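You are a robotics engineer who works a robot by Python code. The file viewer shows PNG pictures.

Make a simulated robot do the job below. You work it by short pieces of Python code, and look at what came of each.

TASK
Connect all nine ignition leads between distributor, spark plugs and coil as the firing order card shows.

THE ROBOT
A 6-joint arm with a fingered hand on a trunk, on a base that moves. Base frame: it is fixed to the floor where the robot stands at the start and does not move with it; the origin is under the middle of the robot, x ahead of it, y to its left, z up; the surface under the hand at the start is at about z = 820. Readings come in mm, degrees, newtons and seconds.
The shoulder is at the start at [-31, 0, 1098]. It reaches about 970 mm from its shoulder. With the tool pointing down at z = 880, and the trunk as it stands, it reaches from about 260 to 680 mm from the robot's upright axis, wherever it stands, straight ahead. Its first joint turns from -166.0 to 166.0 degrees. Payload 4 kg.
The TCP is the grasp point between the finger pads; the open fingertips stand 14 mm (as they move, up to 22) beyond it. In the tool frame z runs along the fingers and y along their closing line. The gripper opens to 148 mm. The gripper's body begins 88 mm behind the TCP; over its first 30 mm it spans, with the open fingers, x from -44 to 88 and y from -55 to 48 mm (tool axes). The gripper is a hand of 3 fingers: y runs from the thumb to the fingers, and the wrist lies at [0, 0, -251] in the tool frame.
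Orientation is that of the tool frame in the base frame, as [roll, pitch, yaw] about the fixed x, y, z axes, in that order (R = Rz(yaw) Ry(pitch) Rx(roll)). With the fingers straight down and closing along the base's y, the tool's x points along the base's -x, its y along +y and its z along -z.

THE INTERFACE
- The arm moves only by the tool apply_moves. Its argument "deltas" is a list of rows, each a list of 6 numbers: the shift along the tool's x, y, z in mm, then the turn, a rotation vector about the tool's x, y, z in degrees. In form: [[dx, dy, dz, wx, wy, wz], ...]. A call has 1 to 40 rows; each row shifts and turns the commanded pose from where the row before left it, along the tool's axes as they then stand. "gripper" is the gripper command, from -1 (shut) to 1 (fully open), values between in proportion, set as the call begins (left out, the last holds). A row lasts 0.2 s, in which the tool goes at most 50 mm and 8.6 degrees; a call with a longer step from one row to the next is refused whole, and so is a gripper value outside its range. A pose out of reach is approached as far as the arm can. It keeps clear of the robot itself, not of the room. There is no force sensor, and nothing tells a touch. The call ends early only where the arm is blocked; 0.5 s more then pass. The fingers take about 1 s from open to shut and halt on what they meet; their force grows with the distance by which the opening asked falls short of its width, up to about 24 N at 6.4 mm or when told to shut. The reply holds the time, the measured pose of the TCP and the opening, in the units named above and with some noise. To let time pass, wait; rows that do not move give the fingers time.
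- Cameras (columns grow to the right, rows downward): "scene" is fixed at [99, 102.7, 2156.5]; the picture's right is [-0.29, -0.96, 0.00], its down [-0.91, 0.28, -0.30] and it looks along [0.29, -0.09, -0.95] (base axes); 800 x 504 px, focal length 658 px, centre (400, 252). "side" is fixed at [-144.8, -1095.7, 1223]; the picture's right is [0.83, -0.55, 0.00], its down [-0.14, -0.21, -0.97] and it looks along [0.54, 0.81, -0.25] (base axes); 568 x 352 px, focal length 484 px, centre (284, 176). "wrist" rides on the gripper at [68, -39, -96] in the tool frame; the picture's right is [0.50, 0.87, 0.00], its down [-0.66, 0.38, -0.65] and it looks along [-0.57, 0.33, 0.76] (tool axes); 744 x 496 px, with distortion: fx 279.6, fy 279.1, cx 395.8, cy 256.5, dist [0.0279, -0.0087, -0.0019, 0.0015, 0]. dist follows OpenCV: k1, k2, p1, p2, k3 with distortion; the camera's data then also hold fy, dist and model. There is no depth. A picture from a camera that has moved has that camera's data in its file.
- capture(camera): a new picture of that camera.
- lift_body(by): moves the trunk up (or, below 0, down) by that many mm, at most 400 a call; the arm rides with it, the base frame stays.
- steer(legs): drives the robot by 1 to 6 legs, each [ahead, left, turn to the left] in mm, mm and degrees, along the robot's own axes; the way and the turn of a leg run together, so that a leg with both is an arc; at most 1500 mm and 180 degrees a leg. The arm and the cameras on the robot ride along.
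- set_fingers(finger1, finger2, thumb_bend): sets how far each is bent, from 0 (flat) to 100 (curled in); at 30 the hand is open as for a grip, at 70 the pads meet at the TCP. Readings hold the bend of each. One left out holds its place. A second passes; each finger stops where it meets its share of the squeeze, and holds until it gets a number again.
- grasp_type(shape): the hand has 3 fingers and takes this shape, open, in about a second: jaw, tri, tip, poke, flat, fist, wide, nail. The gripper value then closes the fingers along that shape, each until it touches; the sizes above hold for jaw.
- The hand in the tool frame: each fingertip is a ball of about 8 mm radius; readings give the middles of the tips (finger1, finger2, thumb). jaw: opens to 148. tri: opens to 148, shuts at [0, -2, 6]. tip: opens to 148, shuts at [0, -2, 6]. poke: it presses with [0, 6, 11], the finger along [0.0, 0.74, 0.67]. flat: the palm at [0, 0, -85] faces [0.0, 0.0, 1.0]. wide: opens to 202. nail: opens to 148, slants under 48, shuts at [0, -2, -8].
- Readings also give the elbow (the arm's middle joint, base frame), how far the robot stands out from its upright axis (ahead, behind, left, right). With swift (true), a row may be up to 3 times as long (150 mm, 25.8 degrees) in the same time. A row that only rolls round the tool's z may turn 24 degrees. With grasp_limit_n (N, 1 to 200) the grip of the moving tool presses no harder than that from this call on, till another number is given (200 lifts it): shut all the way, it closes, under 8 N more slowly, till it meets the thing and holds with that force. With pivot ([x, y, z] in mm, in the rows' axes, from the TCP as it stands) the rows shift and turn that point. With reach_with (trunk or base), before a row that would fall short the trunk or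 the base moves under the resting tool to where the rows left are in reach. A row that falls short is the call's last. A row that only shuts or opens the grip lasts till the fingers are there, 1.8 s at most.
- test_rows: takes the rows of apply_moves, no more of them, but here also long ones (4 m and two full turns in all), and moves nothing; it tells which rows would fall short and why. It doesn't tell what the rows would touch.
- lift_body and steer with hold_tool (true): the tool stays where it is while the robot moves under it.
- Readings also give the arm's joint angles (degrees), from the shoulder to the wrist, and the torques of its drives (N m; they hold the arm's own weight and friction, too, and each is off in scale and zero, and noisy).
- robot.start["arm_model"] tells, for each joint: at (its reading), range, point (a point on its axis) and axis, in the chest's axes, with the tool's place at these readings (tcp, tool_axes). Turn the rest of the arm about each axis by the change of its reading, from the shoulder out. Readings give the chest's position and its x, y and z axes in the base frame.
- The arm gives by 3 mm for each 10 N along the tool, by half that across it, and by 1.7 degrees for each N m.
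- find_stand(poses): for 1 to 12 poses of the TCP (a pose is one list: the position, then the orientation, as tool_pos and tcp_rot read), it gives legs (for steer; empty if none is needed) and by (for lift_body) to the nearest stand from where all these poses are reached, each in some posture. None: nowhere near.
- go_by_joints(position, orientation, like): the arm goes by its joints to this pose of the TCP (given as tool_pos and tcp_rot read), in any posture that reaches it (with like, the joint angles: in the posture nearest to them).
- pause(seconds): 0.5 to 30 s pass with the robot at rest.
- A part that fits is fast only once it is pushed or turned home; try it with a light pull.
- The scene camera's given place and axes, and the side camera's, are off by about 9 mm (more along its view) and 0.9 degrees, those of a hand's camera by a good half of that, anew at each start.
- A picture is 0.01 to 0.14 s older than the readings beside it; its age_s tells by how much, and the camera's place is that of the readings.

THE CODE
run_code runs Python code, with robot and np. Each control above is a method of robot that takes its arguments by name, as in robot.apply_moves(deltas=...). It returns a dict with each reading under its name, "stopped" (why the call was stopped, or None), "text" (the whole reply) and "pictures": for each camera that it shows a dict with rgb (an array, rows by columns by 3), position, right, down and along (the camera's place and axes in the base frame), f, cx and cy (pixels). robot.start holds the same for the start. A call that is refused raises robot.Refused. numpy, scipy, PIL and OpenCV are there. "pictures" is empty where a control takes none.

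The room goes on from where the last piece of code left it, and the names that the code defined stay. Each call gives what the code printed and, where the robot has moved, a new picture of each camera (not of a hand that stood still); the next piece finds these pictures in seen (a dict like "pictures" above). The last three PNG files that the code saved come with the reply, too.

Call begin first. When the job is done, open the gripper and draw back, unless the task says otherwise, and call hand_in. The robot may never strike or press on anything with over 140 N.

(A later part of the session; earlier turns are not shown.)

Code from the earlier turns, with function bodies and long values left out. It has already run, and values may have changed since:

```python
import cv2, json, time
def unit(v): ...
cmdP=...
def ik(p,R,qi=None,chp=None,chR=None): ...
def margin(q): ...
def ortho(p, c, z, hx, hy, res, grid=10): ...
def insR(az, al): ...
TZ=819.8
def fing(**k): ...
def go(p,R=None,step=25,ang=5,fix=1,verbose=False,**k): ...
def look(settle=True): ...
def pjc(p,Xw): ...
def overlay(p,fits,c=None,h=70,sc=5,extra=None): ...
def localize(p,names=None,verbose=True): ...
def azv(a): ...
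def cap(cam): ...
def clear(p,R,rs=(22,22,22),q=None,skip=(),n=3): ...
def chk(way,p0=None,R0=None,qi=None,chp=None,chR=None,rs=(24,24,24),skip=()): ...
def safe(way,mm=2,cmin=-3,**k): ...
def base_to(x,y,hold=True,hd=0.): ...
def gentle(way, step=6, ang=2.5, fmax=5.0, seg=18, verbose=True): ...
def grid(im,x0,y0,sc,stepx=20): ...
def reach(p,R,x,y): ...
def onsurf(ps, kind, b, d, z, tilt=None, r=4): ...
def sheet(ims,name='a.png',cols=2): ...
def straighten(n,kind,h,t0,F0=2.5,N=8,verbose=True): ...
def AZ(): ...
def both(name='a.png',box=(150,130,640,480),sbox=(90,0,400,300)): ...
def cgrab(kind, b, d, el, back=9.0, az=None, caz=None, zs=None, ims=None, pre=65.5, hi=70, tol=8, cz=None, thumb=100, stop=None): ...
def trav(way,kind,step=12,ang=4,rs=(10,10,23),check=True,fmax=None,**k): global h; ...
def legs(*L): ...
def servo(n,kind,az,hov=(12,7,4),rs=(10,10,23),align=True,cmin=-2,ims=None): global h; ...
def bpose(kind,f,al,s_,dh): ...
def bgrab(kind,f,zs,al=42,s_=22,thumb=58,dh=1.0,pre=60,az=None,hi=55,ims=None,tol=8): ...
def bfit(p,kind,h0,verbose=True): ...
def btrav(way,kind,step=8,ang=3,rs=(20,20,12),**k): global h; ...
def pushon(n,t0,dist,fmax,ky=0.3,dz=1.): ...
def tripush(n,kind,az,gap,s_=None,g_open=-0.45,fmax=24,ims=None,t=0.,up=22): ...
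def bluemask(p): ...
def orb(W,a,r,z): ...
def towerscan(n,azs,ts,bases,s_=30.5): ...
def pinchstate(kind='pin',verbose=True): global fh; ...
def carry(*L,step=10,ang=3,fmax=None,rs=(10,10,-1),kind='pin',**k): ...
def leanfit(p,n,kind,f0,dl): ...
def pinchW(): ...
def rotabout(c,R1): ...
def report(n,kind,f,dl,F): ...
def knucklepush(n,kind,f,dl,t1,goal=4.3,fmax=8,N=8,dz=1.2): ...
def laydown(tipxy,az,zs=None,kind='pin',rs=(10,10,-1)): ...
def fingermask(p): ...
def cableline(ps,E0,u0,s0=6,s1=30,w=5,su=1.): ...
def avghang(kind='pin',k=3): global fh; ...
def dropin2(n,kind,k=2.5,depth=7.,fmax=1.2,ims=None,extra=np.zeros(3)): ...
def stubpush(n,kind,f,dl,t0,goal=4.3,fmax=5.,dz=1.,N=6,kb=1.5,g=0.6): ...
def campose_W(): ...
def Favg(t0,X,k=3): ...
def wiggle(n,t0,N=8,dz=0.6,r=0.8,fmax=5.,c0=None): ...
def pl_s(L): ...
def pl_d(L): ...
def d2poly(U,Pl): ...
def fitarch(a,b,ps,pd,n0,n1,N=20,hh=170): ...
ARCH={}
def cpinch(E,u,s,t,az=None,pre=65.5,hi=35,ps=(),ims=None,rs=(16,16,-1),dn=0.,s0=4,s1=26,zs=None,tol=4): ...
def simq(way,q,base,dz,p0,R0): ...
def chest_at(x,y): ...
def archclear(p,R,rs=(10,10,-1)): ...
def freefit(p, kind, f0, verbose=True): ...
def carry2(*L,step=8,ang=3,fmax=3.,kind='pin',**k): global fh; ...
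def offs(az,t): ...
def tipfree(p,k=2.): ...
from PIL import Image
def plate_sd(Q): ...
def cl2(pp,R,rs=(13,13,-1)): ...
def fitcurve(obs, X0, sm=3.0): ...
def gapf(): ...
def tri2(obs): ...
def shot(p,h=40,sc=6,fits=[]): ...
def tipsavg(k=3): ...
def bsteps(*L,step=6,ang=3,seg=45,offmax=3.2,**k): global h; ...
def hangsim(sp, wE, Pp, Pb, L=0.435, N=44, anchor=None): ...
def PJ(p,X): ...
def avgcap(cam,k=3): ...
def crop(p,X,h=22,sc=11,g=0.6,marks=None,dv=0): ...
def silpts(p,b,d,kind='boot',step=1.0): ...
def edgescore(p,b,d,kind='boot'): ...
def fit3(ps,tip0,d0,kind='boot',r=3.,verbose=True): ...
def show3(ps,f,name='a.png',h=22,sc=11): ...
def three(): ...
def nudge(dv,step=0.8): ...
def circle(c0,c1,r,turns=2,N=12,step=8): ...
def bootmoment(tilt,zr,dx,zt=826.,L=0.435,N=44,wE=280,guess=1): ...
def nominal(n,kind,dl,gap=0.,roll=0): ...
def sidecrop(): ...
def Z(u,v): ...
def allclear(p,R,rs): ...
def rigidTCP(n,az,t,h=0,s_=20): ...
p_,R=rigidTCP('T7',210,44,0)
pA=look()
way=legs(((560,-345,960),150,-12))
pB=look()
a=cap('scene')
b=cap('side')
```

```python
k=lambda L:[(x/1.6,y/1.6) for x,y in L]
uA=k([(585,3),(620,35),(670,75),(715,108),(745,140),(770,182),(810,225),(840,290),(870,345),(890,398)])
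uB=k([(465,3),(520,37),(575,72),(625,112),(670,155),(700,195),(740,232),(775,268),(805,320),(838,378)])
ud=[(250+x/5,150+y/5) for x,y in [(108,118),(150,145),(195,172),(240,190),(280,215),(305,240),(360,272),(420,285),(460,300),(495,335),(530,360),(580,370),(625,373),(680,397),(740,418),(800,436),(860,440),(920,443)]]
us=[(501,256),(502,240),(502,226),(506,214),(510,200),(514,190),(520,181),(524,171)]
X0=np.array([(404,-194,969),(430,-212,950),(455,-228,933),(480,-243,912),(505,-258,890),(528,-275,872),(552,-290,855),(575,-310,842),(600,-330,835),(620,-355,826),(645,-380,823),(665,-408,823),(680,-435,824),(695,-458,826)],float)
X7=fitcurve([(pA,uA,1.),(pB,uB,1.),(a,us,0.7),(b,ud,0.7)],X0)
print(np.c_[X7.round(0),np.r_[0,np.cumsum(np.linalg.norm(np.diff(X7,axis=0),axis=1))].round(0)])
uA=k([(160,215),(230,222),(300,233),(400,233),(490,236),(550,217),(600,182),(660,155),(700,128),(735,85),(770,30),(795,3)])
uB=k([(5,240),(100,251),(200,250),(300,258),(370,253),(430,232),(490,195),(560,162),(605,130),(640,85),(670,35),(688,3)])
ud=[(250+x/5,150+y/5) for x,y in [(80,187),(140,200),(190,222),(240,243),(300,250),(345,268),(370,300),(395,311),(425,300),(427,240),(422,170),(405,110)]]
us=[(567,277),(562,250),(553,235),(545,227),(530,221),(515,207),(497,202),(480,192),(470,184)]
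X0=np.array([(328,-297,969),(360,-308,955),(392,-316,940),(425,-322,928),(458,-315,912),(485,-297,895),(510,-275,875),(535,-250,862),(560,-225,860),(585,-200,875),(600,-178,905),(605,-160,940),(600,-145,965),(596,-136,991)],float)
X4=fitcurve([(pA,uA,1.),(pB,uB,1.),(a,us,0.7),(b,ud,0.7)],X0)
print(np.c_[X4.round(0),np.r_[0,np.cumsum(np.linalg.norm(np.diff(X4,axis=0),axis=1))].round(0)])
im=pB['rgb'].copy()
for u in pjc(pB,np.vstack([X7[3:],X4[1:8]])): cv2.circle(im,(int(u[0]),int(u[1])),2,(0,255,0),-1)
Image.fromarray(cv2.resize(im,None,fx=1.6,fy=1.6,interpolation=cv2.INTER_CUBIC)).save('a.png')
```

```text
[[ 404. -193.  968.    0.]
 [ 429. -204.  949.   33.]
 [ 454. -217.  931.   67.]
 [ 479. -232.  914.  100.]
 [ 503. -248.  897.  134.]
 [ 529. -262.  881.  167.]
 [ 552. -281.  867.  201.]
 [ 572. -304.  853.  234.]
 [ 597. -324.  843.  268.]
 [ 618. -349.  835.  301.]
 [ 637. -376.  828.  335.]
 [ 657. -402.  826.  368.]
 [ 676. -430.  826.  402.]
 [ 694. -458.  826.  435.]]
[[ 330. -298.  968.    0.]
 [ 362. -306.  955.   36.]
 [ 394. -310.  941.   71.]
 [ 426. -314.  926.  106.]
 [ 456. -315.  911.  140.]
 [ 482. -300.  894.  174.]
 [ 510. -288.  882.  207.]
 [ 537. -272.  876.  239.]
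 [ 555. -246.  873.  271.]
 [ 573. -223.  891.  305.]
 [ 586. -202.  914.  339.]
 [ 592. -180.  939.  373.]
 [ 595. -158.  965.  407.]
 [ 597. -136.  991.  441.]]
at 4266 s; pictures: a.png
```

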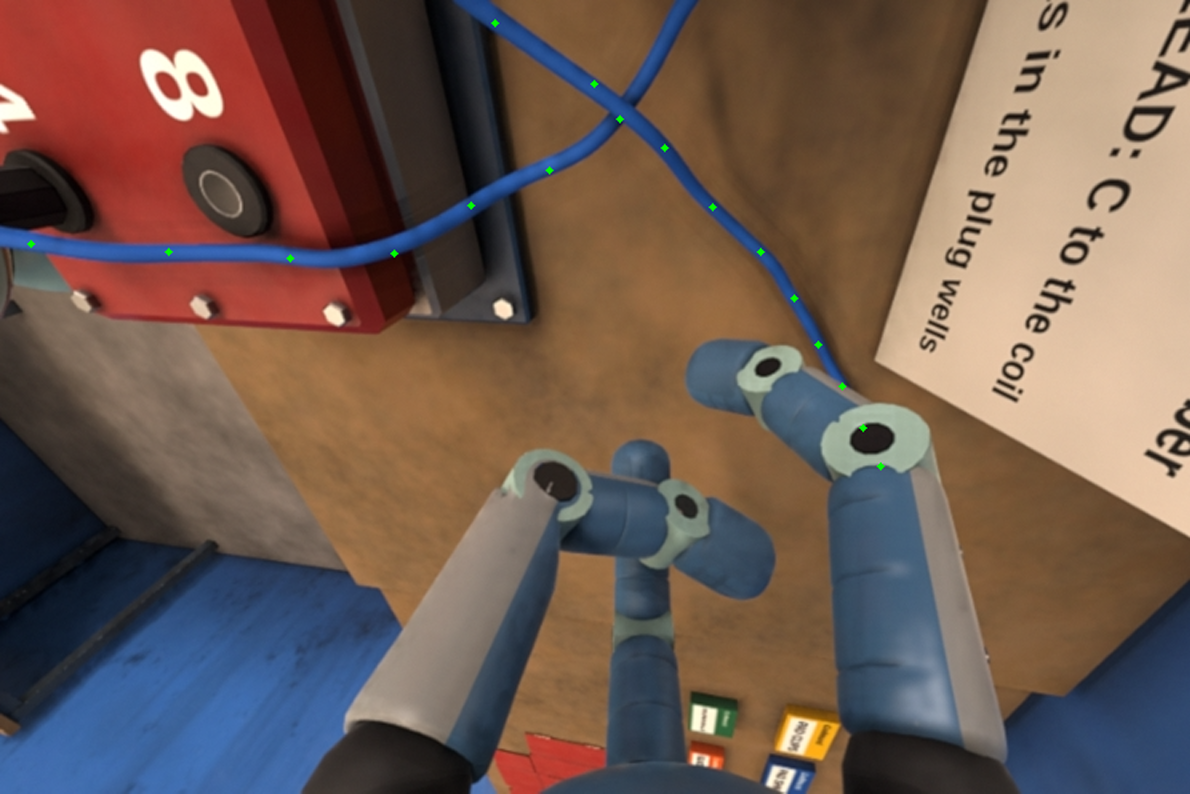

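```python
ARCH['4']=X4
for daz in (-30,-15,0,15,30):
    f=dict(b=np.array([610,-440,TZ+7.6]),d=azv(daz));pp,Rp=bpose('pin',f,45,20,0.6)
    out=[]
    for bx,by in ((-30,-100),(-30,-290),(-130,-100),(-130,-290)):
        c,cR_=chest_at(bx,by);q,e=ik(pp,Rp,np.array([20,50,0,90,0,20,150.]),c,cR_);out.append((round(margin(q)),round(e),q.round(0).tolist()))
    print(daz,out,clear(pp,Rp,(26,26,31),None,(),1))
for az,t in ((140,0),(140,-12),(140,10),(320,0),(320,-15)):
    R=insR(az,t);pp=np.array([584,-314,848.])-R@np.array([0,4.2,6]);print(az,t,archclear(pp,R,(19,19,-1)),chk([(pp,R)],rs=(19,19,-1)))
```

```text
-30 [(-8, 0, [27.0, 58.0, 0.0, 92.0, 4.0, -19.0, 180.0]), (6, 0, [6.0, 54.0, 0.0, 104.0, 35.0, -29.0, 166.0]), (38, 0, [23.0, 68.0, 0.0, 67.0, 52.0, -5.0, 134.0]), (-145, 0, [5.0, 62.0, 0.0, 81.0, -117.0, 19.0, 317.0])] [(-2.4, 'table', 'finger')]
-15 [(22, 0, [32.0, 59.0, 0.0, 91.0, 142.0, 22.0, 26.0]), (-8, 0, [12.0, 53.0, 0.0, 107.0, 3.0, -29.0, 180.0]), (50, 0, [27.0, 68.0, 0.0, 66.0, 106.0, 10.0, 67.0]), (0, 0, [10.0, 61.0, 0.0, 84.0, 13.0, -14.0, 172.0])] [(-2.4, 'table', 'finger')]
0 [(56, 0, [37.0, 61.0, 0.0, 85.0, 108.0, 28.0, 45.0]), (12, 0, [18.0, 54.0, 0.0, 105.0, 152.0, 30.0, 13.0]), (47, 0, [31.0, 71.0, 0.0, 59.0, 79.0, 23.0, 80.0]), (26, 0, [15.0, 61.0, 0.0, 83.0, 138.0, 17.0, 31.0])] [(-2.4, 'table', 'finger')]
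15 [(53, 0, [40.0, 65.0, 0.0, 75.0, 83.0, 38.0, 56.0]), (42, 0, [23.0, 56.0, 0.0, 100.0, 122.0, 32.0, 26.0]), (40, 0, [35.0, 78.0, 0.0, 44.0, 63.0, 39.0, 85.0]), (54, 0, [20.0, 64.0, 0.0, 77.0, 100.0, 25.0, 54.0])] [(-2.4, 'table', 'finger')]
30 [(46, 0, [42.0, 72.0, 0.0, 60.0, 65.0, 51.0, 63.0]), (55, 0, [27.0, 59.0, 0.0, 92.0, 94.0, 38.0, 39.0]), (11, 13, [37.0, 93.0, 0.0, 13.0, 51.0, 60.0, 92.0]), (50, 0, [23.0, 68.0, 0.0, 66.0, 76.0, 37.0, 65.0])] [(-2.4, 'table', 'finger')]
140 0 [(17, '4', 'cam'), (34, '6', 'cam'), (37, '2', 'cam')] {'q': [2.0, 55.0, 0.0, 78.0, 0.0, 43.0, 38.0], 'margin': 52.0, 'err': 0.0, 'jump': 5.3, 'clear': [(15.1, 'cap', 'cam'), (19.9, 'towers', 'cam'), (20.0, 'plug T6', 'cam')]}
140 -12 [(35, '4', 'th'), (50, '6', 'cam'), (57, '2', 'cam')] {'q': [5.0, 61.0, 0.0, 64.0, 8.0, 61.0, 30.0], 'margin': 48.4, 'err': 0.0, 'jump': 2.6, 'clear': [(19.1, 'table', 'finger'), (38.8, 'cap', 'cam'), (40.9, 'plug T6', 'cam')]}
140 10 [(2, '4', 'cam'), (29, '2', 'cam'), (31, '6', 'cam')] {'q': [-1.0, 51.0, 0.0, 87.0, -13.0, 31.0, 52.0], 'margin': 54.9, 'err': 0.0, 'jump': 10.2, 'clear': [(-4.6, 'cap', 'cam'), (4.3, 'towers', 'cam'), (5.3, 'plug T2', 'cam')]}
320 0 [(32, '4', 'th'), (89, '2', 'f2'), (96, '6', 'f2')] {'q': [3.0, 55.0, 0.0, 76.0, 0.0, 44.0, -143.0], 'margin': 29.4, 'err': 0.0, 'jump': 6.7, 'clear': [(20.2, 'table', 'finger'), (64.7, 'cap', 'finger'), (68.7, 'card', 'finger')]}
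320 -15 [(19, '4', 'th'), (61, '2', 'palm'), (80, '5', 'palm')] {'q': [-1.0, 50.0, 0.0, 90.0, -23.0, 26.0, -118.0], 'margin': 45.6, 'err': 0.0, 'jump': 6.7, 'clear': [(18.8, 'table', 'finger'), (48.4, 'cap', 'finger'), (55.0, 'towers', 'finger')]}
at 4266 s; pictures: none, as the robot has not moved
```

```python
u0=unit(X7[8]-X7[7]);E0=X7[7]-u0*0
E,u=cableline([pA,pB],E0,u0,s0=0,s1=30,w=5,su=2)
ims=[]
E,u=cpinch(E,u,16,-8,pre=64,dn=1.2,s0=0,rs=(19,19,-1),tol=5,ps=[pA,pB],ims=ims)
p=look(False);ims.append(overlay(p,[],c=(410,255),h=55,sc=4));sheet(ims,'a.png')
print(AZ(),cmdP)
```

```text
cable: E [ 570.7  -303.54  848.7 ] u [ 0.72 -0.61 -0.34] az to plug 139.8 rise -19.9 obs [16, 16] rms 0.16
bend [64.0, 64.0, 99.0] tips [[16.8, 9.5, 5.8], [-17.9, 10.1, 4.7], [-0.3, 28.2, -39.0]]
{'q': [4.0, 59.0, 0.0, 70.0, 6.0, 54.0, 32.0], 'margin': 49.7, 'err': 0.0, 'jump': 3.3, 'clear': [(15.9, 'table', 'finger'), (28.2, 'cap', 'cam'), (32.7, 'plug T6', 'cam')]}
cable: E [ 570.09 -303.24  846.88] u [ 0.74 -0.62 -0.25] az to plug 140.1 rise -14.7 obs [14, 14, 10] rms 0.10
down True [-0.06  0.27  0.28] left 0.0
bend [69.0, 69.0, 100.0] tips [[8.7, 2.7, 5.8], [-9.5, 3.7, 5.9], [0.7, 28.4, -41.2]]
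gap 18.2 [ 0.12 -0.04  0.29]
139.76782887749766 [ 579.66 -311.22  850.52]
at 4282 s; pictures: scene, wrist, side, a.png
```

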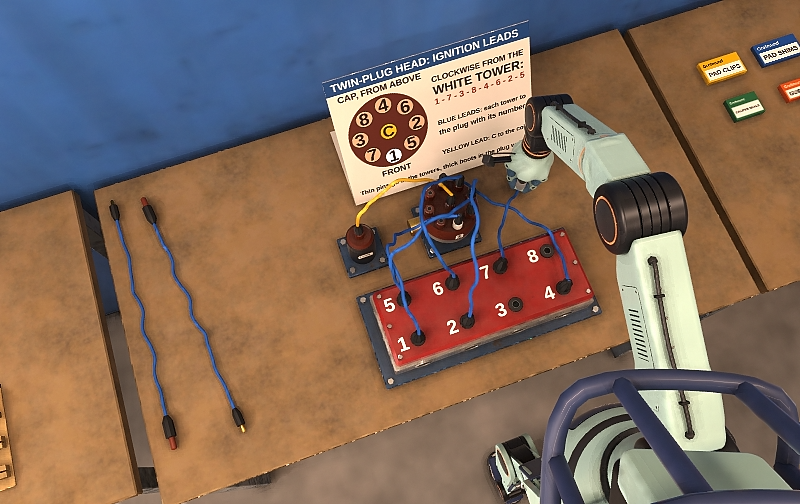

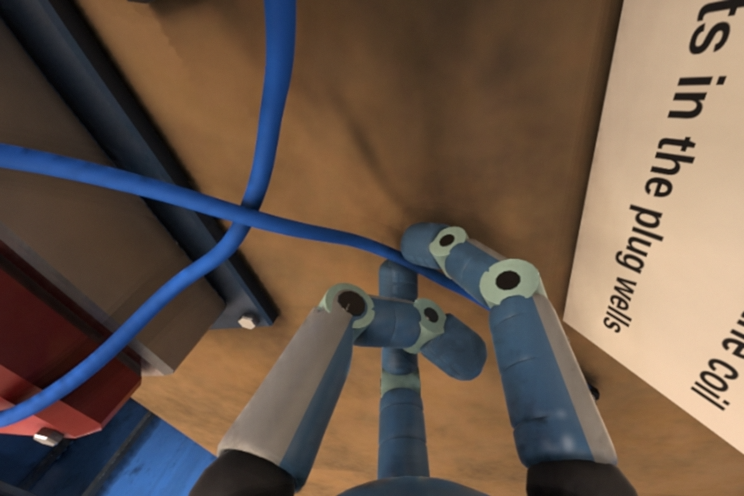

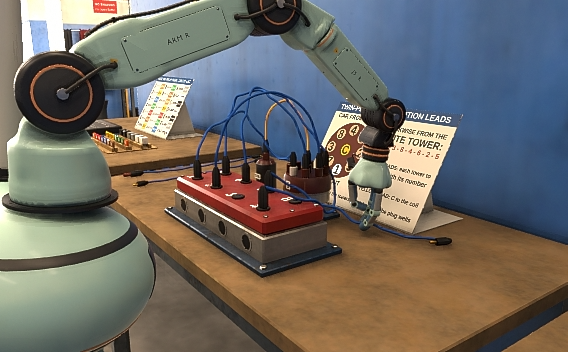

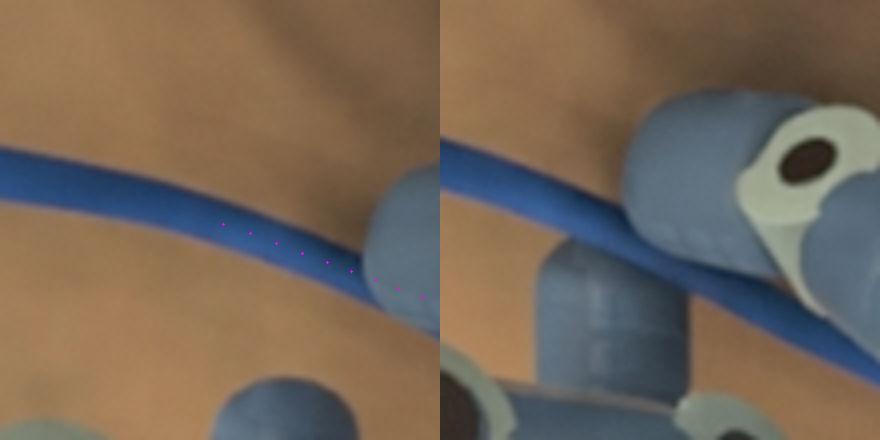

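```python
way=legs(((548,-345,900),140,-5),((495,-392,935),145,0),((452,-412,945),155,0))
print(safe(way,rs=(10,10,-1)),[archclear(np.array(w[0]),w[1]) for w in way])
for w in way:
    ok=gentle([w],step=5,seg=20,fmax=2.5);print(cmdP,gapf())
    if not ok: break
a=cap('scene');b=cap('side')
A_=grid(cv2.resize(a['rgb'][110:310,440:660],None,fx=3,fy=3,interpolation=cv2.INTER_CUBIC),440,110,3)
B_=grid(cv2.resize(b['rgb'][140:290,250:470],None,fx=4,fy=4,interpolation=cv2.INTER_CUBIC),250,140,4)
Image.fromarray(np.hstack([A_,B_])).save('a.png')
```

```text
{'q': [15.0, 32.0, 0.0, 107.0, 2.0, 37.0, 9.0], 'margin': 40.2, 'err': 0.0, 'jump': 6.9, 'clear': [(32.6, 'table', 'finger'), (37.4, 'plug T2', 'cam'), (39.3, 'plug T6', 'cam')]} [[(54, '2', 'cam'), (60, '4', 'th'), (67, '6', 'cam')], [(76, '4', 'th'), (102, '2', 'cam'), (108, '5', 'cam')], [(84, '4', 'f1'), (144, '5', 'cam'), (148, '2', 'cam')]]
felt [0.6, 0.8, 0.8, 0.8]
[ 547.86 -344.96  899.64] 18.227726133558182
felt [0.1, 1.0, 0.9, 0.1]
[ 494.65 -391.    936.73] 19.504102132628407
felt [0.7, 0.9, 1.1]
[ 451.61 -411.31  945.37] 20.508291006322295
at 4296 s; pictures: scene, wrist, side, a.png
```

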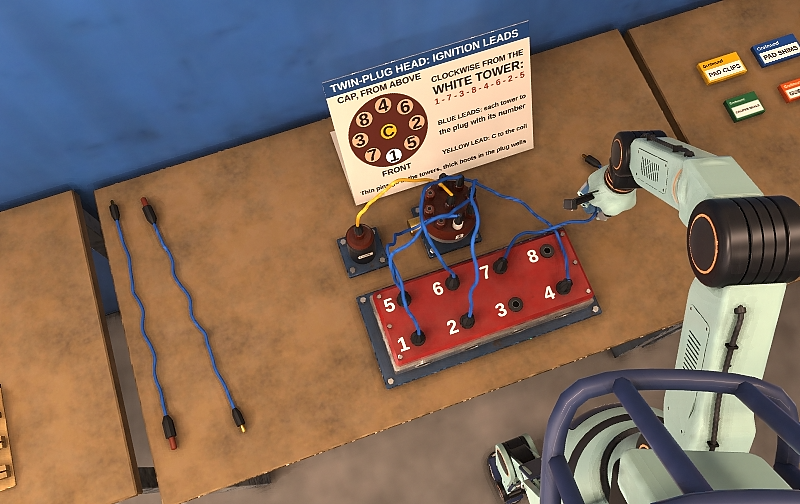

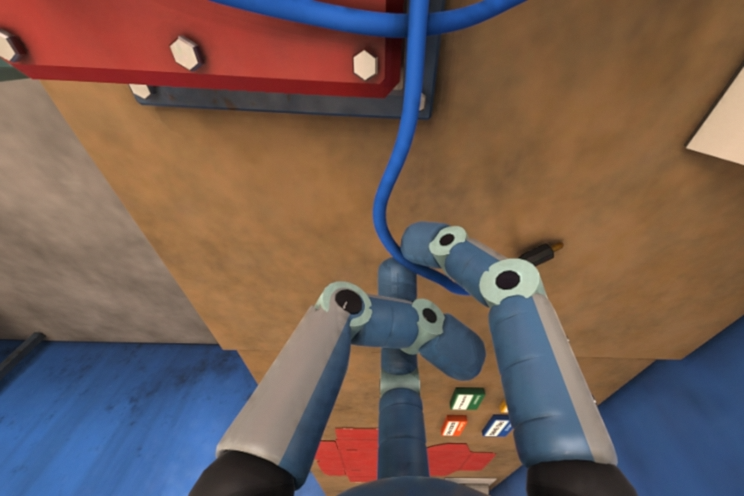

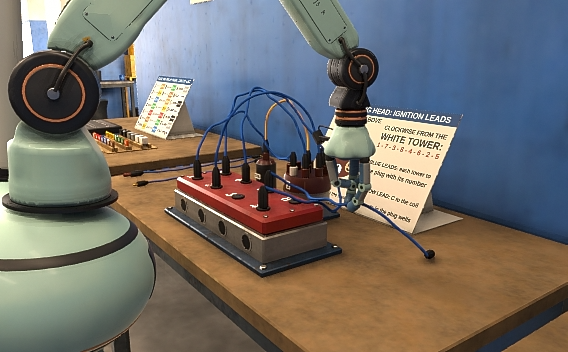

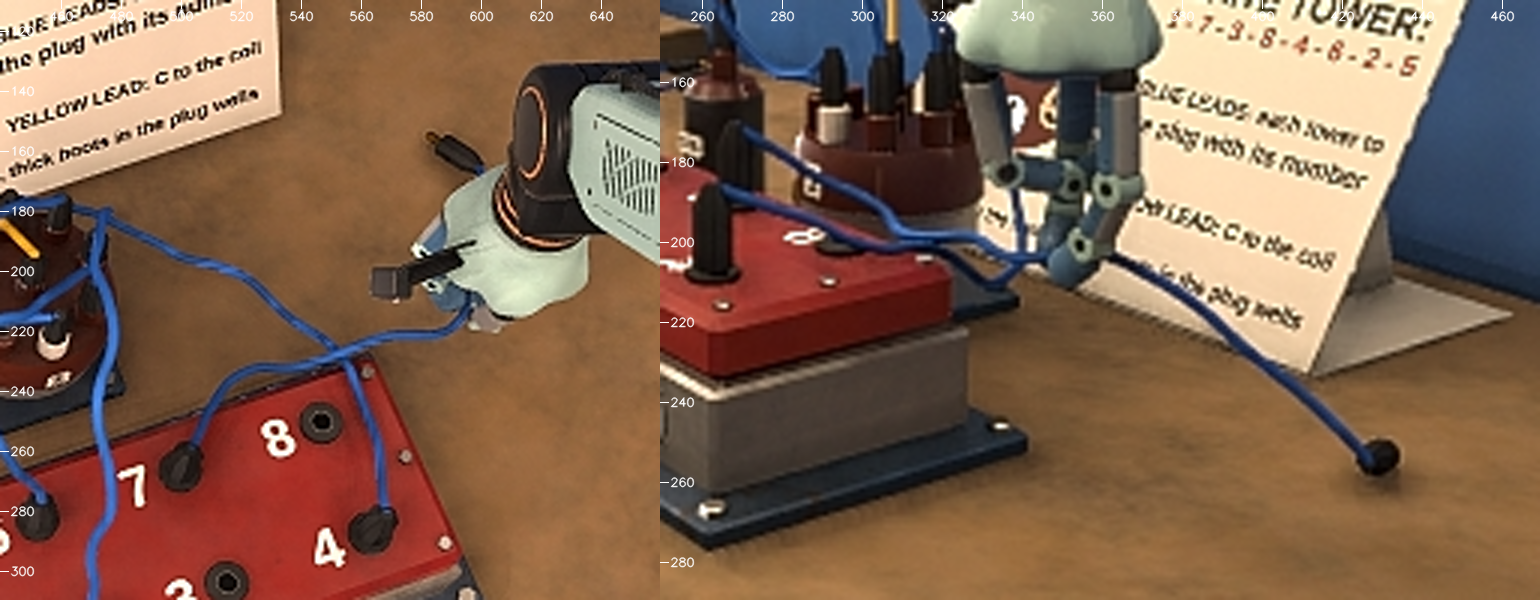

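```python
way=legs(((458,-412,915),148,0),((465,-408,895),142,0))
print(safe(way,rs=(10,10,-1)))
print(gentle(way,step=4,seg=15,fmax=2.5),gapf())
fing(finger1=62,finger2=62);fing(finger1=50,finger2=50)
print(gentle(legs(((470,-412,960),142,0),((500,-440,1000),142,0)),step=6,seg=20,fmax=2.5))
a=cap('scene');b=cap('side')
A_=grid(cv2.resize(a['rgb'][110:310,440:660],None,fx=3,fy=3,interpolation=cv2.INTER_CUBIC),440,110,3)
B_=grid(cv2.resize(b['rgb'][140:290,250:470],None,fx=4,fy=4,interpolation=cv2.INTER_CUBIC),250,140,4)
Image.fromarray(np.hstack([A_,B_])).save('a.png')
```

```text
{'q': [14.0, 39.0, 0.0, 104.0, 2.0, 33.0, 23.0], 'margin': 41.3, 'err': 0.0, 'jump': 6.7, 'clear': [(33.1, 'head', 'finger'), (61.2, 'table', 'finger'), (110.7, 'plug w4', 'cam')]}
felt [0.2, 0.1, 0.5, 0.2, 0.6]
True 19.20260399008426
bend [62.0, 62.0, 100.0] tips [[19.7, 11.8, 6.6], [-19.6, 11.0, 5.6], [0.3, 28.6, -37.8]]
bend [51.0, 50.0, 100.0] tips [[37.9, 22.4, 6.2], [-37.2, 21.5, 5.7], [0.3, 28.6, -37.8]]
felt [0.4, 0.6, 0.5, 0.5, 0.5, 0.5, 0.1]
True
at 4311 s; pictures: scene, wrist, side, a.png
```

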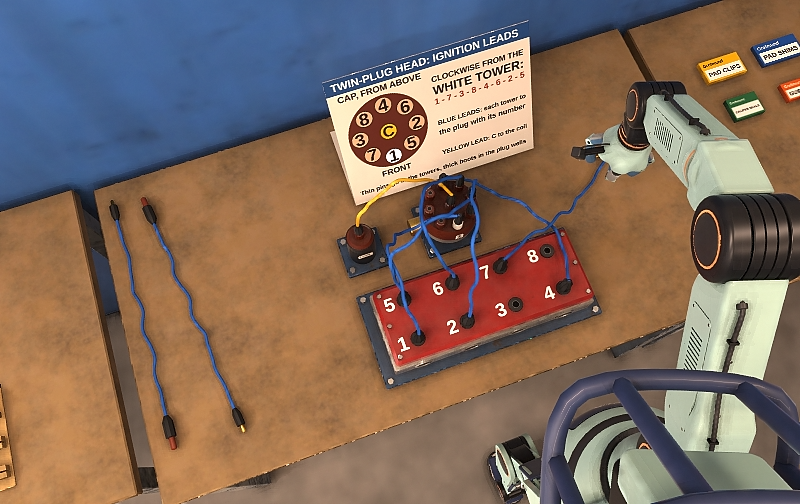

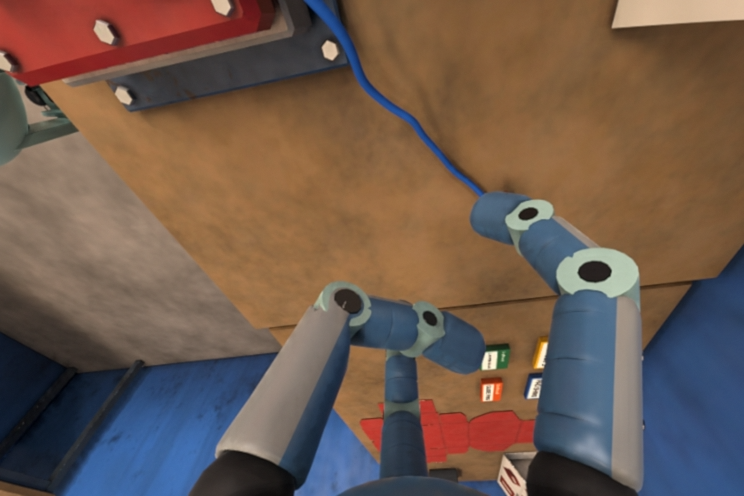

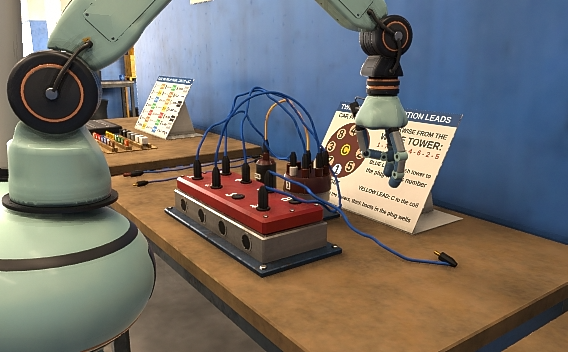

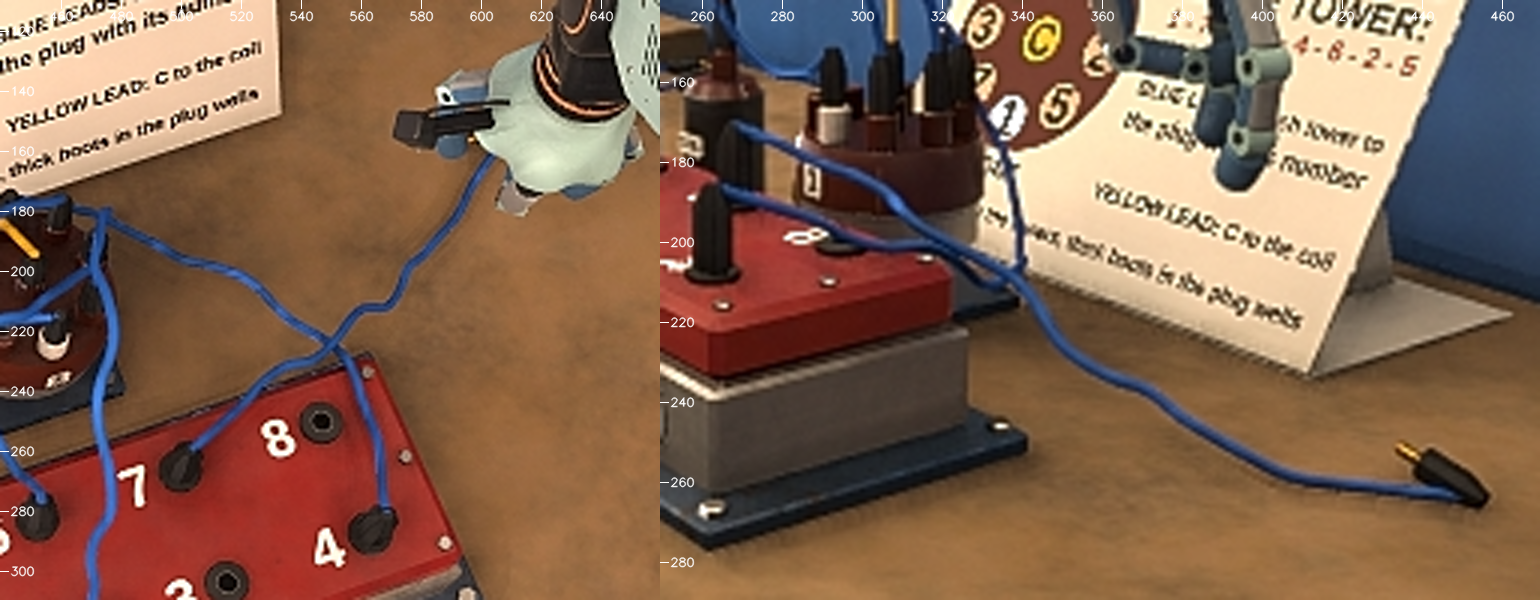

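```python
base_to(-25,-400)
way=legs(((560,-500,930),100,-10))
print(safe(way,rs=(20,20,-1)));print(gentle(way,step=10,ang=4,seg=40,fmax=3.5))
fing(finger1=68,finger2=68)
go(cmdP+0,None,fix=1);pA=look()
way=legs(((590,-545,885),75,-15))
print(safe(way,rs=(20,20,-1)));print(gentle(way,step=10,ang=4,seg=40,fmax=3.5))
go(cmdP+0,None,fix=1);pB=look()
sheet([ortho(pA,(600,-500),TZ+8,70,80,0.25),ortho(pB,(600,-500),TZ+8,70,80,0.25)],'a.png')
```

```text
base [-22.5, -403.0, -0.1] None []
{'q': [13.0, 49.0, 0.0, 76.0, 12.0, 56.0, 59.0], 'margin': 54.3, 'err': 0.0, 'jump': 4.5, 'clear': [(94.6, 'table', 'finger'), (131.5, 'head', 'finger'), (131.8, 'card', 'cam')]}
felt [0.5, 0.5, 0.6, 0.5, 0.8, 0.5]
True
bend [66.0, 66.0, 100.0] tips [[11.9, 7.6, 6.4], [-11.5, 7.1, 6.8], [0.3, 28.6, -37.8]]
{'q': [19.0, 57.0, 0.0, 69.0, 20.0, 53.0, 73.0], 'margin': 59.6, 'err': 0.0, 'jump': 3.7, 'clear': [(48.8, 'table', 'finger'), (131.0, 'card', 'cam'), (174.6, 'head', 'finger')]}
felt [0.6, 0.6, 0.6]
True
at 4326 s; pictures: scene, wrist, side, a.png
```

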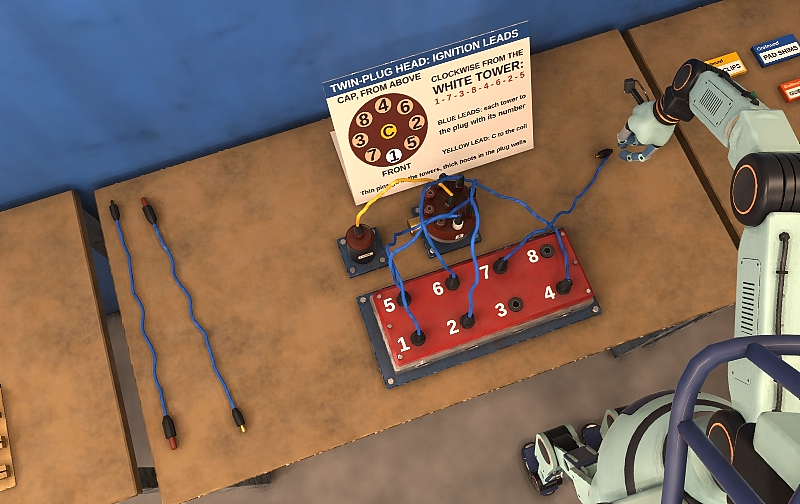

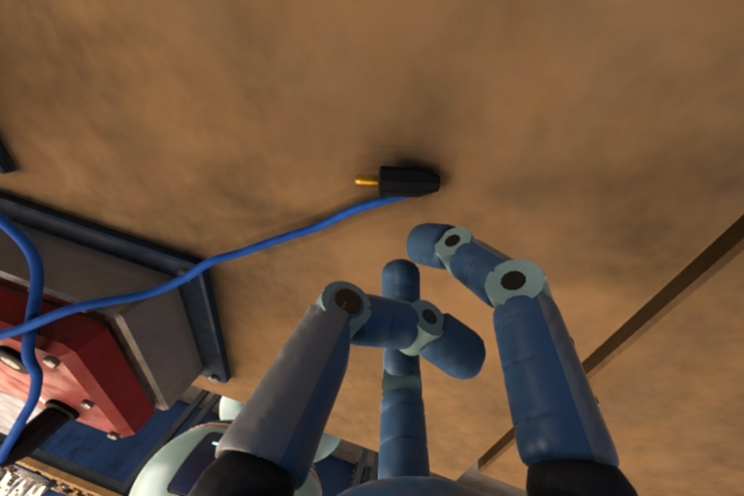

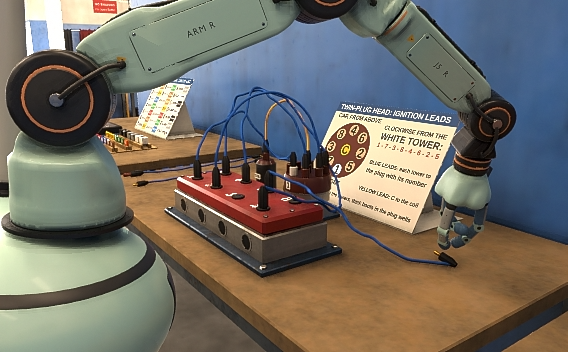

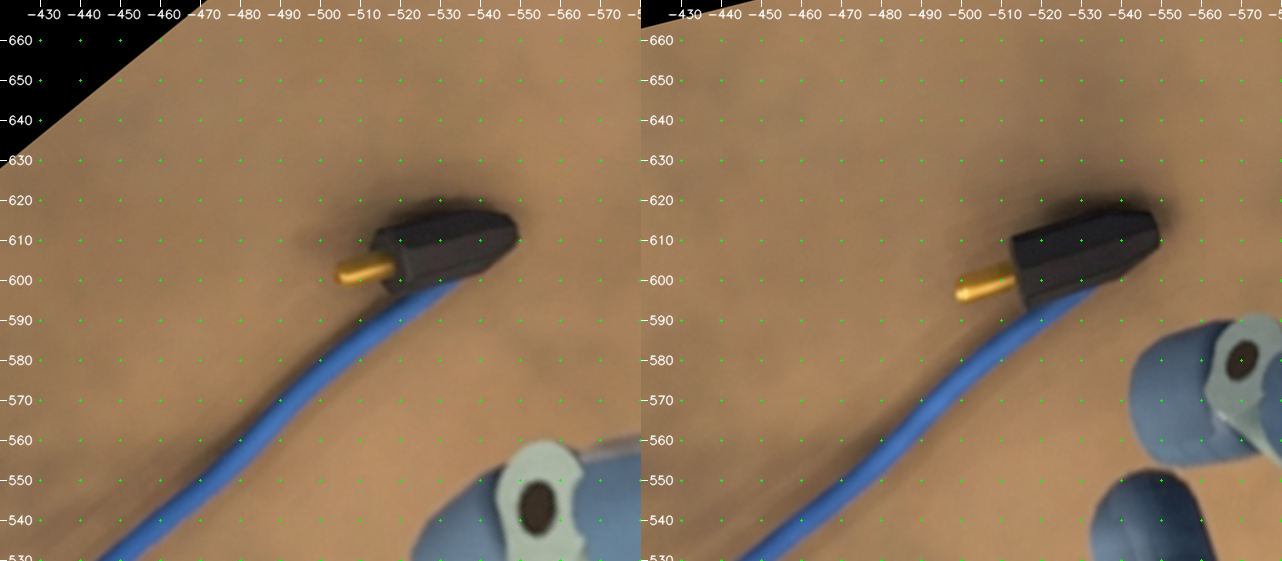

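```python
f=onsurf([pA,pB],'pin',np.array([607,-514,TZ+15]),unit([-0.1,0.95,0.3]),TZ,None,r=3)
J=f['b']-f['d']*34;print(J)
fing(finger1=70,finger2=70)
def sw(phi,off,z,r=27,t=-6):
    R=insR(phi+90,t);c=np.r_[J[:2],z]+r*azv(phi)+off*azv(phi+90);return c-R@np.array([0,4.,6]),R
w0=sw(97,21,TZ+17)
way=legs((w0[0]+[0,0,40],187,-6))+[w0]+[sw(ph,15.5,TZ+(16.5 if ph>75 else 13 if ph>55 else 10.5)) for ph in range(92,14,-7)]
print(safe(way,rs=(10,10,-1),cmin=0))
for w in way[:-13]: go(*w,step=15,ang=5,fix=0)
print(gentle(way[-13:],step=3,ang=3,seg=14,fmax=3))
print(gentle([(cmdP+azv(105)*5+[0,0,3],None),(cmdP+azv(105)*8+[0,0,40],None)],step=5,fmax=3))
go(cmdP+0,None,fix=1);pA=look()
sheet([ortho(pA,(620,-530),TZ+8,70,80,0.25)],'a.png',1)
```

```text
fit [ 605.32 -514.35  834.35] [-0.17  0.94  0.28] az 100.2 tilt 16.5 roll 17 199 274 0.35
[ 611.11 -546.43  824.68]
bend [70.0, 70.0, 100.0] tips [[7.0, 3.9, 6.0], [-8.3, 4.1, 6.3], [0.8, 27.8, -39.1]]
{'q': [12.0, 70.0, 0.0, 48.0, 7.0, 61.0, 59.0], 'margin': 46.0, 'err': 0.0, 'jump': 6.5, 'clear': [(2.4, 'table', 'finger'), (55.3, 'card', 'cam'), (112.1, 'head', 'cam')]}
felt [0.1, 0.4, 0.3, 0.6, 0.5, 0.6, 0.6, 2.0, 1.4, 3.2]
False
felt [1.7, 0.5, 0.5, 0.5]
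True
at 4353 s; pictures: scene, wrist, side, a.png
```

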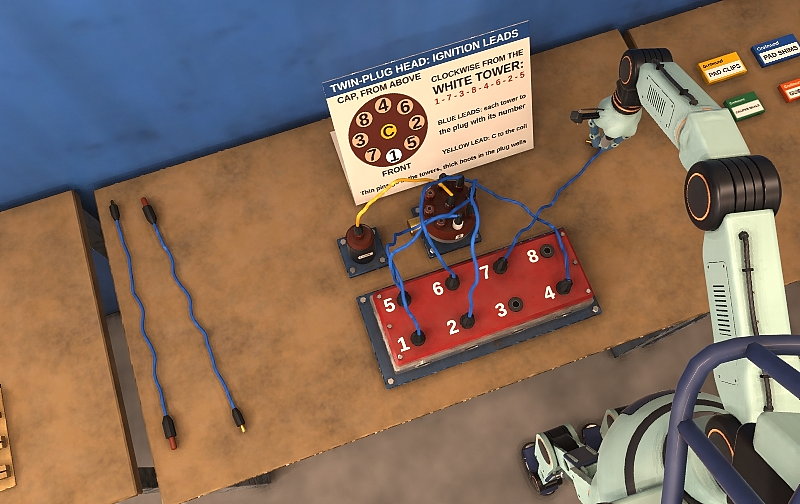

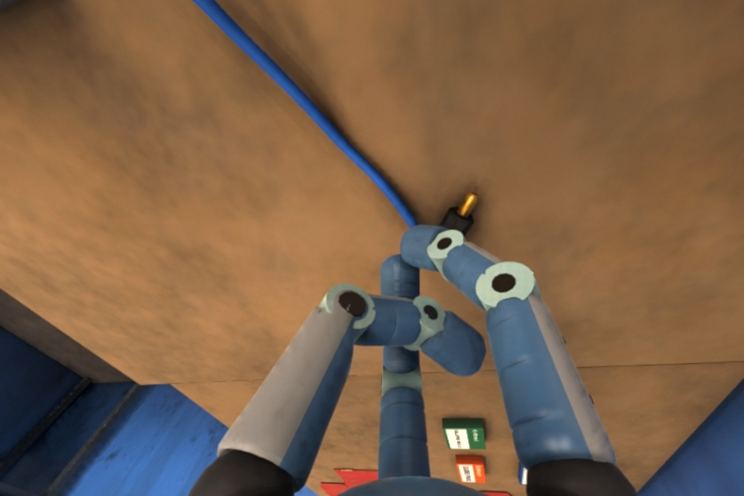

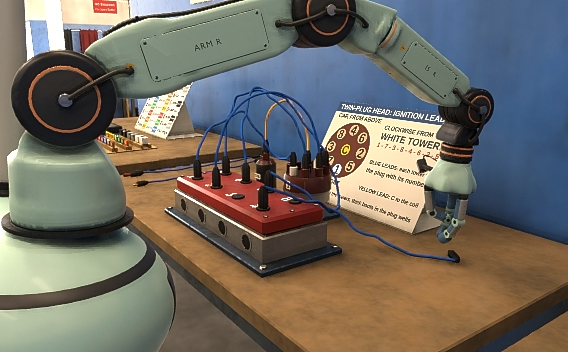

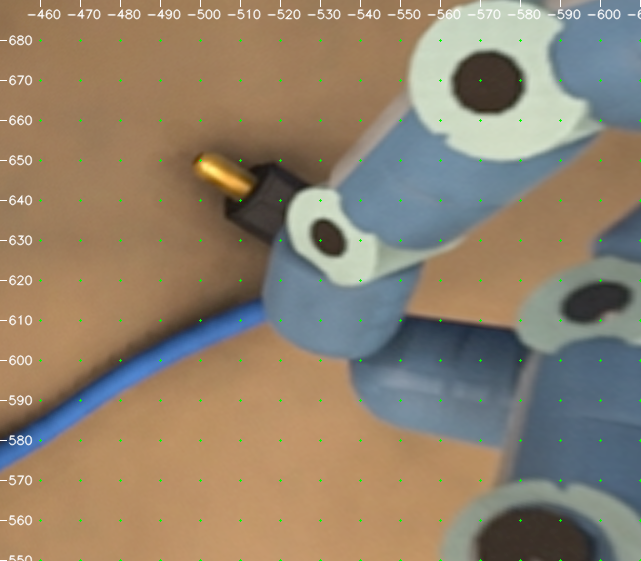

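```python
way=legs(((605,-560,885),85,-15))
print(safe(way,rs=(20,20,-1)));print(gentle(way,step=10,ang=4,seg=40,fmax=3.5))
go(cmdP+0,None,fix=1);pB=look()
f=onsurf([pB],'pin',np.array([642,-510,TZ+13]),unit([0.5,0.85,0.25]),TZ,None,r=4)
J=f['b']-f['d']*34;print(J)
sheet([ortho(pB,(620,-530),TZ+8,70,80,0.25),overlay(pB,f,h=55,sc=5)],'a.png',2)
```

```text
{'q': [19.0, 62.0, 0.0, 57.0, 18.0, 62.0, 66.0], 'margin': 49.1, 'err': 0.0, 'jump': 5.1, 'clear': [(44.1, 'table', 'finger'), (89.1, 'card', 'cam'), (183.5, 'head', 'finger')]}
felt [0.4, 0.7, 0.6, 0.4, 0.6, 0.6]
True
fit [ 643.42 -511.58  827.35] [0.53 0.85 0.02] az 58.0 tilt 0.9 roll -14 116 166 0.23
[ 625.38 -540.39  826.83]
at 4360 s; pictures: scene, wrist, side, a.png
```

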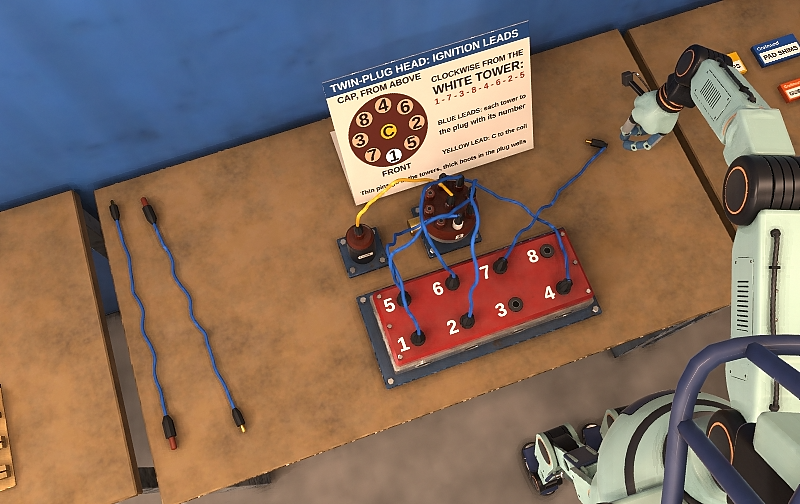

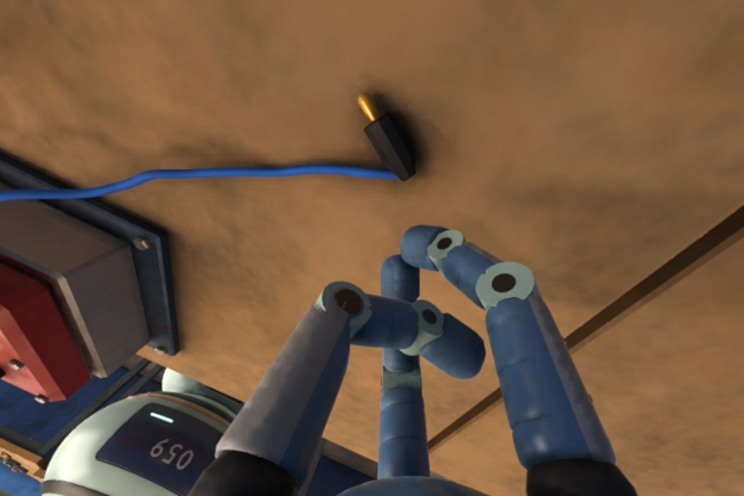

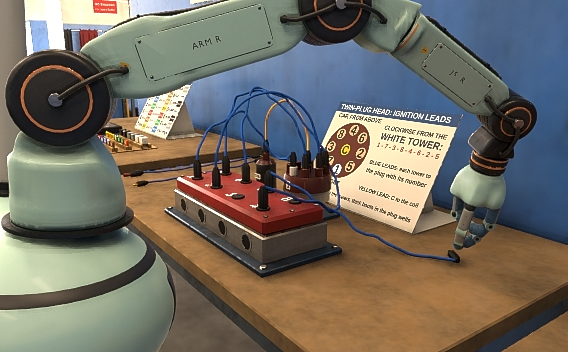

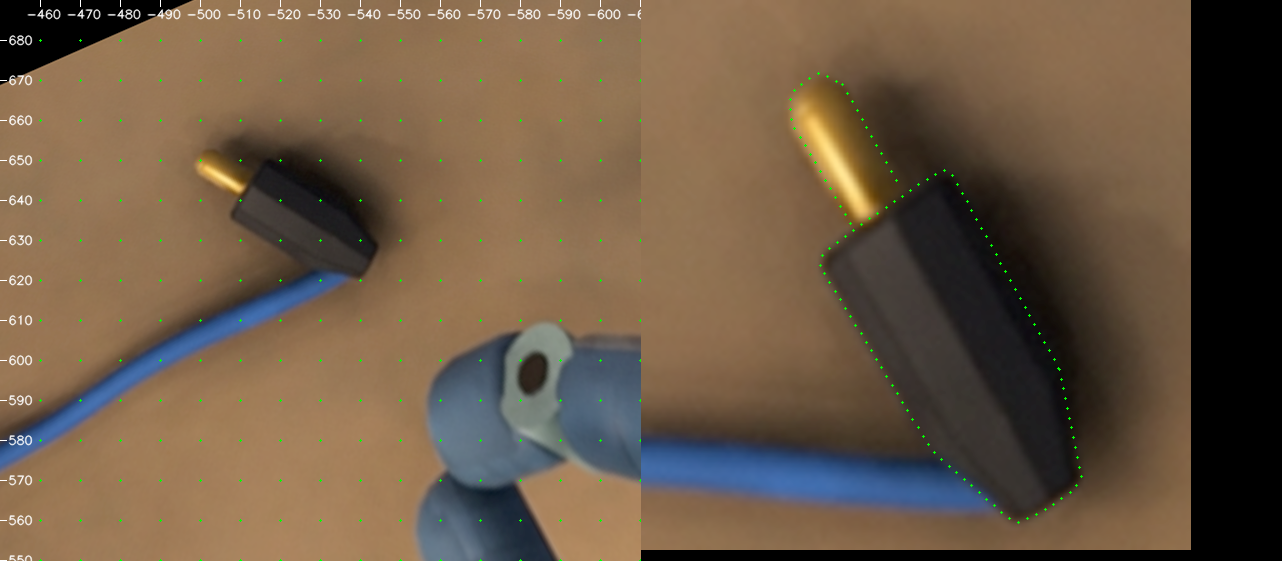

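```python
w0=sw(58,20,TZ+10.5,r=37,t=-12)
way=legs((w0[0]+[0,0,35],148,-12))+[w0]+[sw(ph,15.5,TZ+10.2,r=37,t=-12) for ph in range(54,10,-6)]
print(safe(way,rs=(10,10,-1),cmin=0))
for w in way[:-9]: go(*w,step=15,ang=5,fix=0)
print(gentle(way[-9:],step=3,ang=3,seg=14,fmax=2.5))
print(gentle([(cmdP+azv(105)*5+[0,0,3],None),(cmdP+azv(105)*8+[0,0,40],None)],step=5,fmax=3))
way=legs(((610,-575,885),70,-20))
print(safe(way,rs=(20,20,-1)));print(gentle(way,step=10,ang=4,seg=40,fmax=3.5))
go(cmdP+0,None,fix=1);pA=look()
sheet([ortho(pA,(630,-530),TZ+8,70,80,0.25)],'a.png',1)
```

```text
{'q': [13.0, 83.0, 0.0, 20.0, 12.0, 79.0, 62.0], 'margin': 10.1, 'err': 0.5, 'jump': 7.3, 'clear': [(2.0, 'table', 'finger'), (40.1, 'card', 'cam'), (149.1, 'wall', 'cam')]}
felt [0.3, 0.4, 0.5, 6.6]
False
felt [0.6, 0.4, 0.3, 0.4]
True
{'q': [22.0, 61.0, 0.0, 60.0, 26.0, 58.0, 73.0], 'margin': 31.6, 'err': 0.0, 'jump': 4.7, 'clear': [(42.7, 'table', 'finger'), (71.2, 'card', 'cam'), (185.6, 'wall', 'wrist')]}
felt [0.3, 0.2, 0.6, 0.3, 0.5, 0.7, 0.4, 0.3, 0.5]
True
at 4385 s; pictures: scene, wrist, side, a.png
```

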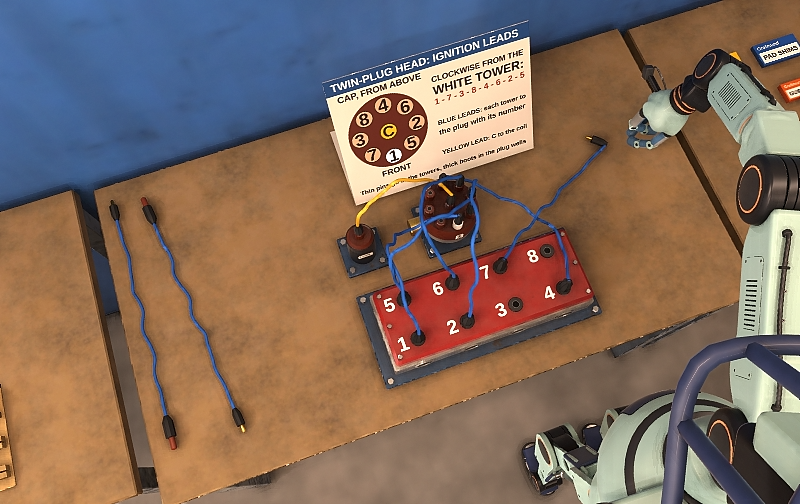

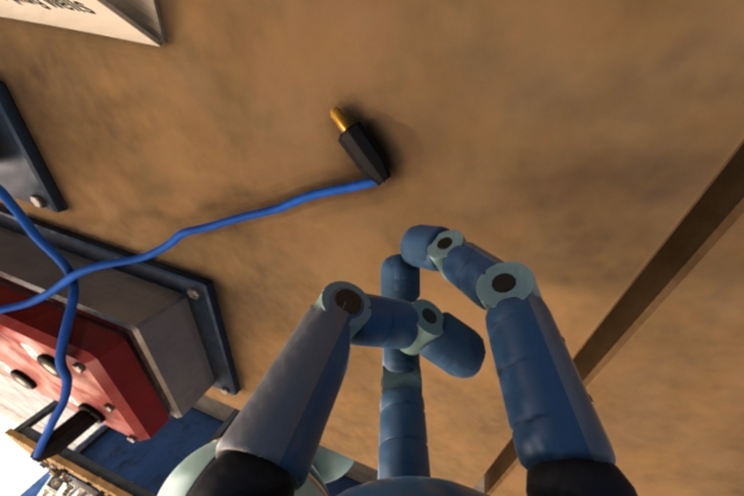

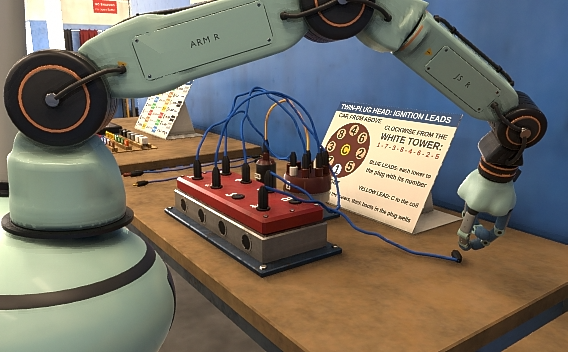

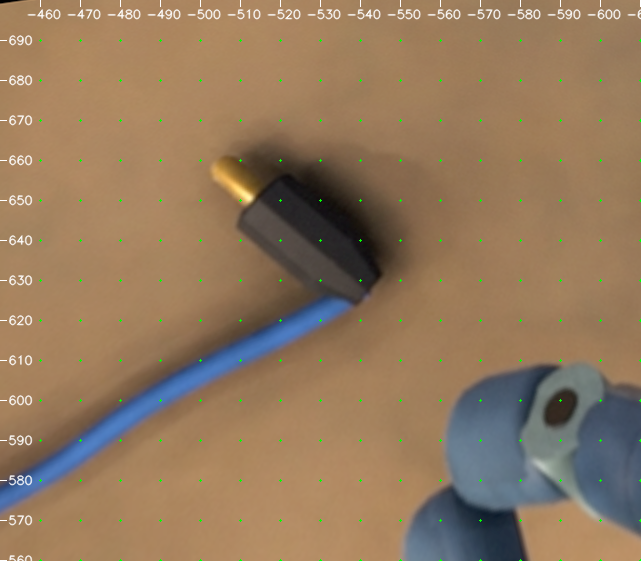

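```python
f=onsurf([pA],'pin',np.array([651,-516,TZ+8]),azv(48),TZ,None,r=3)
J=f['b']-f['d']*34;print(J)
def sw2(phi,off,z,r=30,az=30,t=-35):
    R=insR(az,t);c=np.r_[J[:2],z]+r*azv(phi)+off*azv(phi+90);return c-R@np.array([7.5,4.,6]),R
w0=sw2(48,20,TZ+11.5)
way=legs((w0[0]+[0,0,30],30,-35))+[w0]+[sw2(ph,15.3,TZ+11.5) for ph in range(44,12,-6)]
print(safe(way,rs=(10,10,-1),cmin=0))
for w in way[:-7]: go(*w,step=15,ang=5,fix=0)
go(cmdP+0,None,fix=1);pB=look()
print(gentle(way[-7:],step=3,ang=3,seg=10,fmax=2.5))
print(gentle([(cmdP+azv(105)*5+[0,0,3],None),(cmdP+azv(105)*8+[0,0,40],None)],step=5,fmax=3))
go(cmdP+[-15,-25,0],None,fix=1);pA=look()
sheet([ortho(pB,(630,-530),TZ+8,70,80,0.25),ortho(pA,(630,-530),TZ+8,70,80,0.25)],'a.png',2)
```

```text
fit [ 650.53 -515.01  827.25] [0.65 0.76 0.01] az 49.5 tilt 0.7 roll 3 103 151 0.22
[ 628.43 -540.85  826.86]
{'q': [18.0, 59.0, 0.0, 81.0, 70.0, 28.0, 71.0], 'margin': 58.2, 'err': 0.0, 'jump': 13.1, 'clear': [(2.9, 'table', 'finger'), (103.7, 'card', 'finger'), (140.1, 'head', 'finger')]}
felt [0.0, 0.3, 1.0, 0.8, 0.4, 2.6]
False
felt [0.8, 0.7, 0.6, 0.8]
True
at 4403 s; pictures: scene, wrist, side, a.png
```

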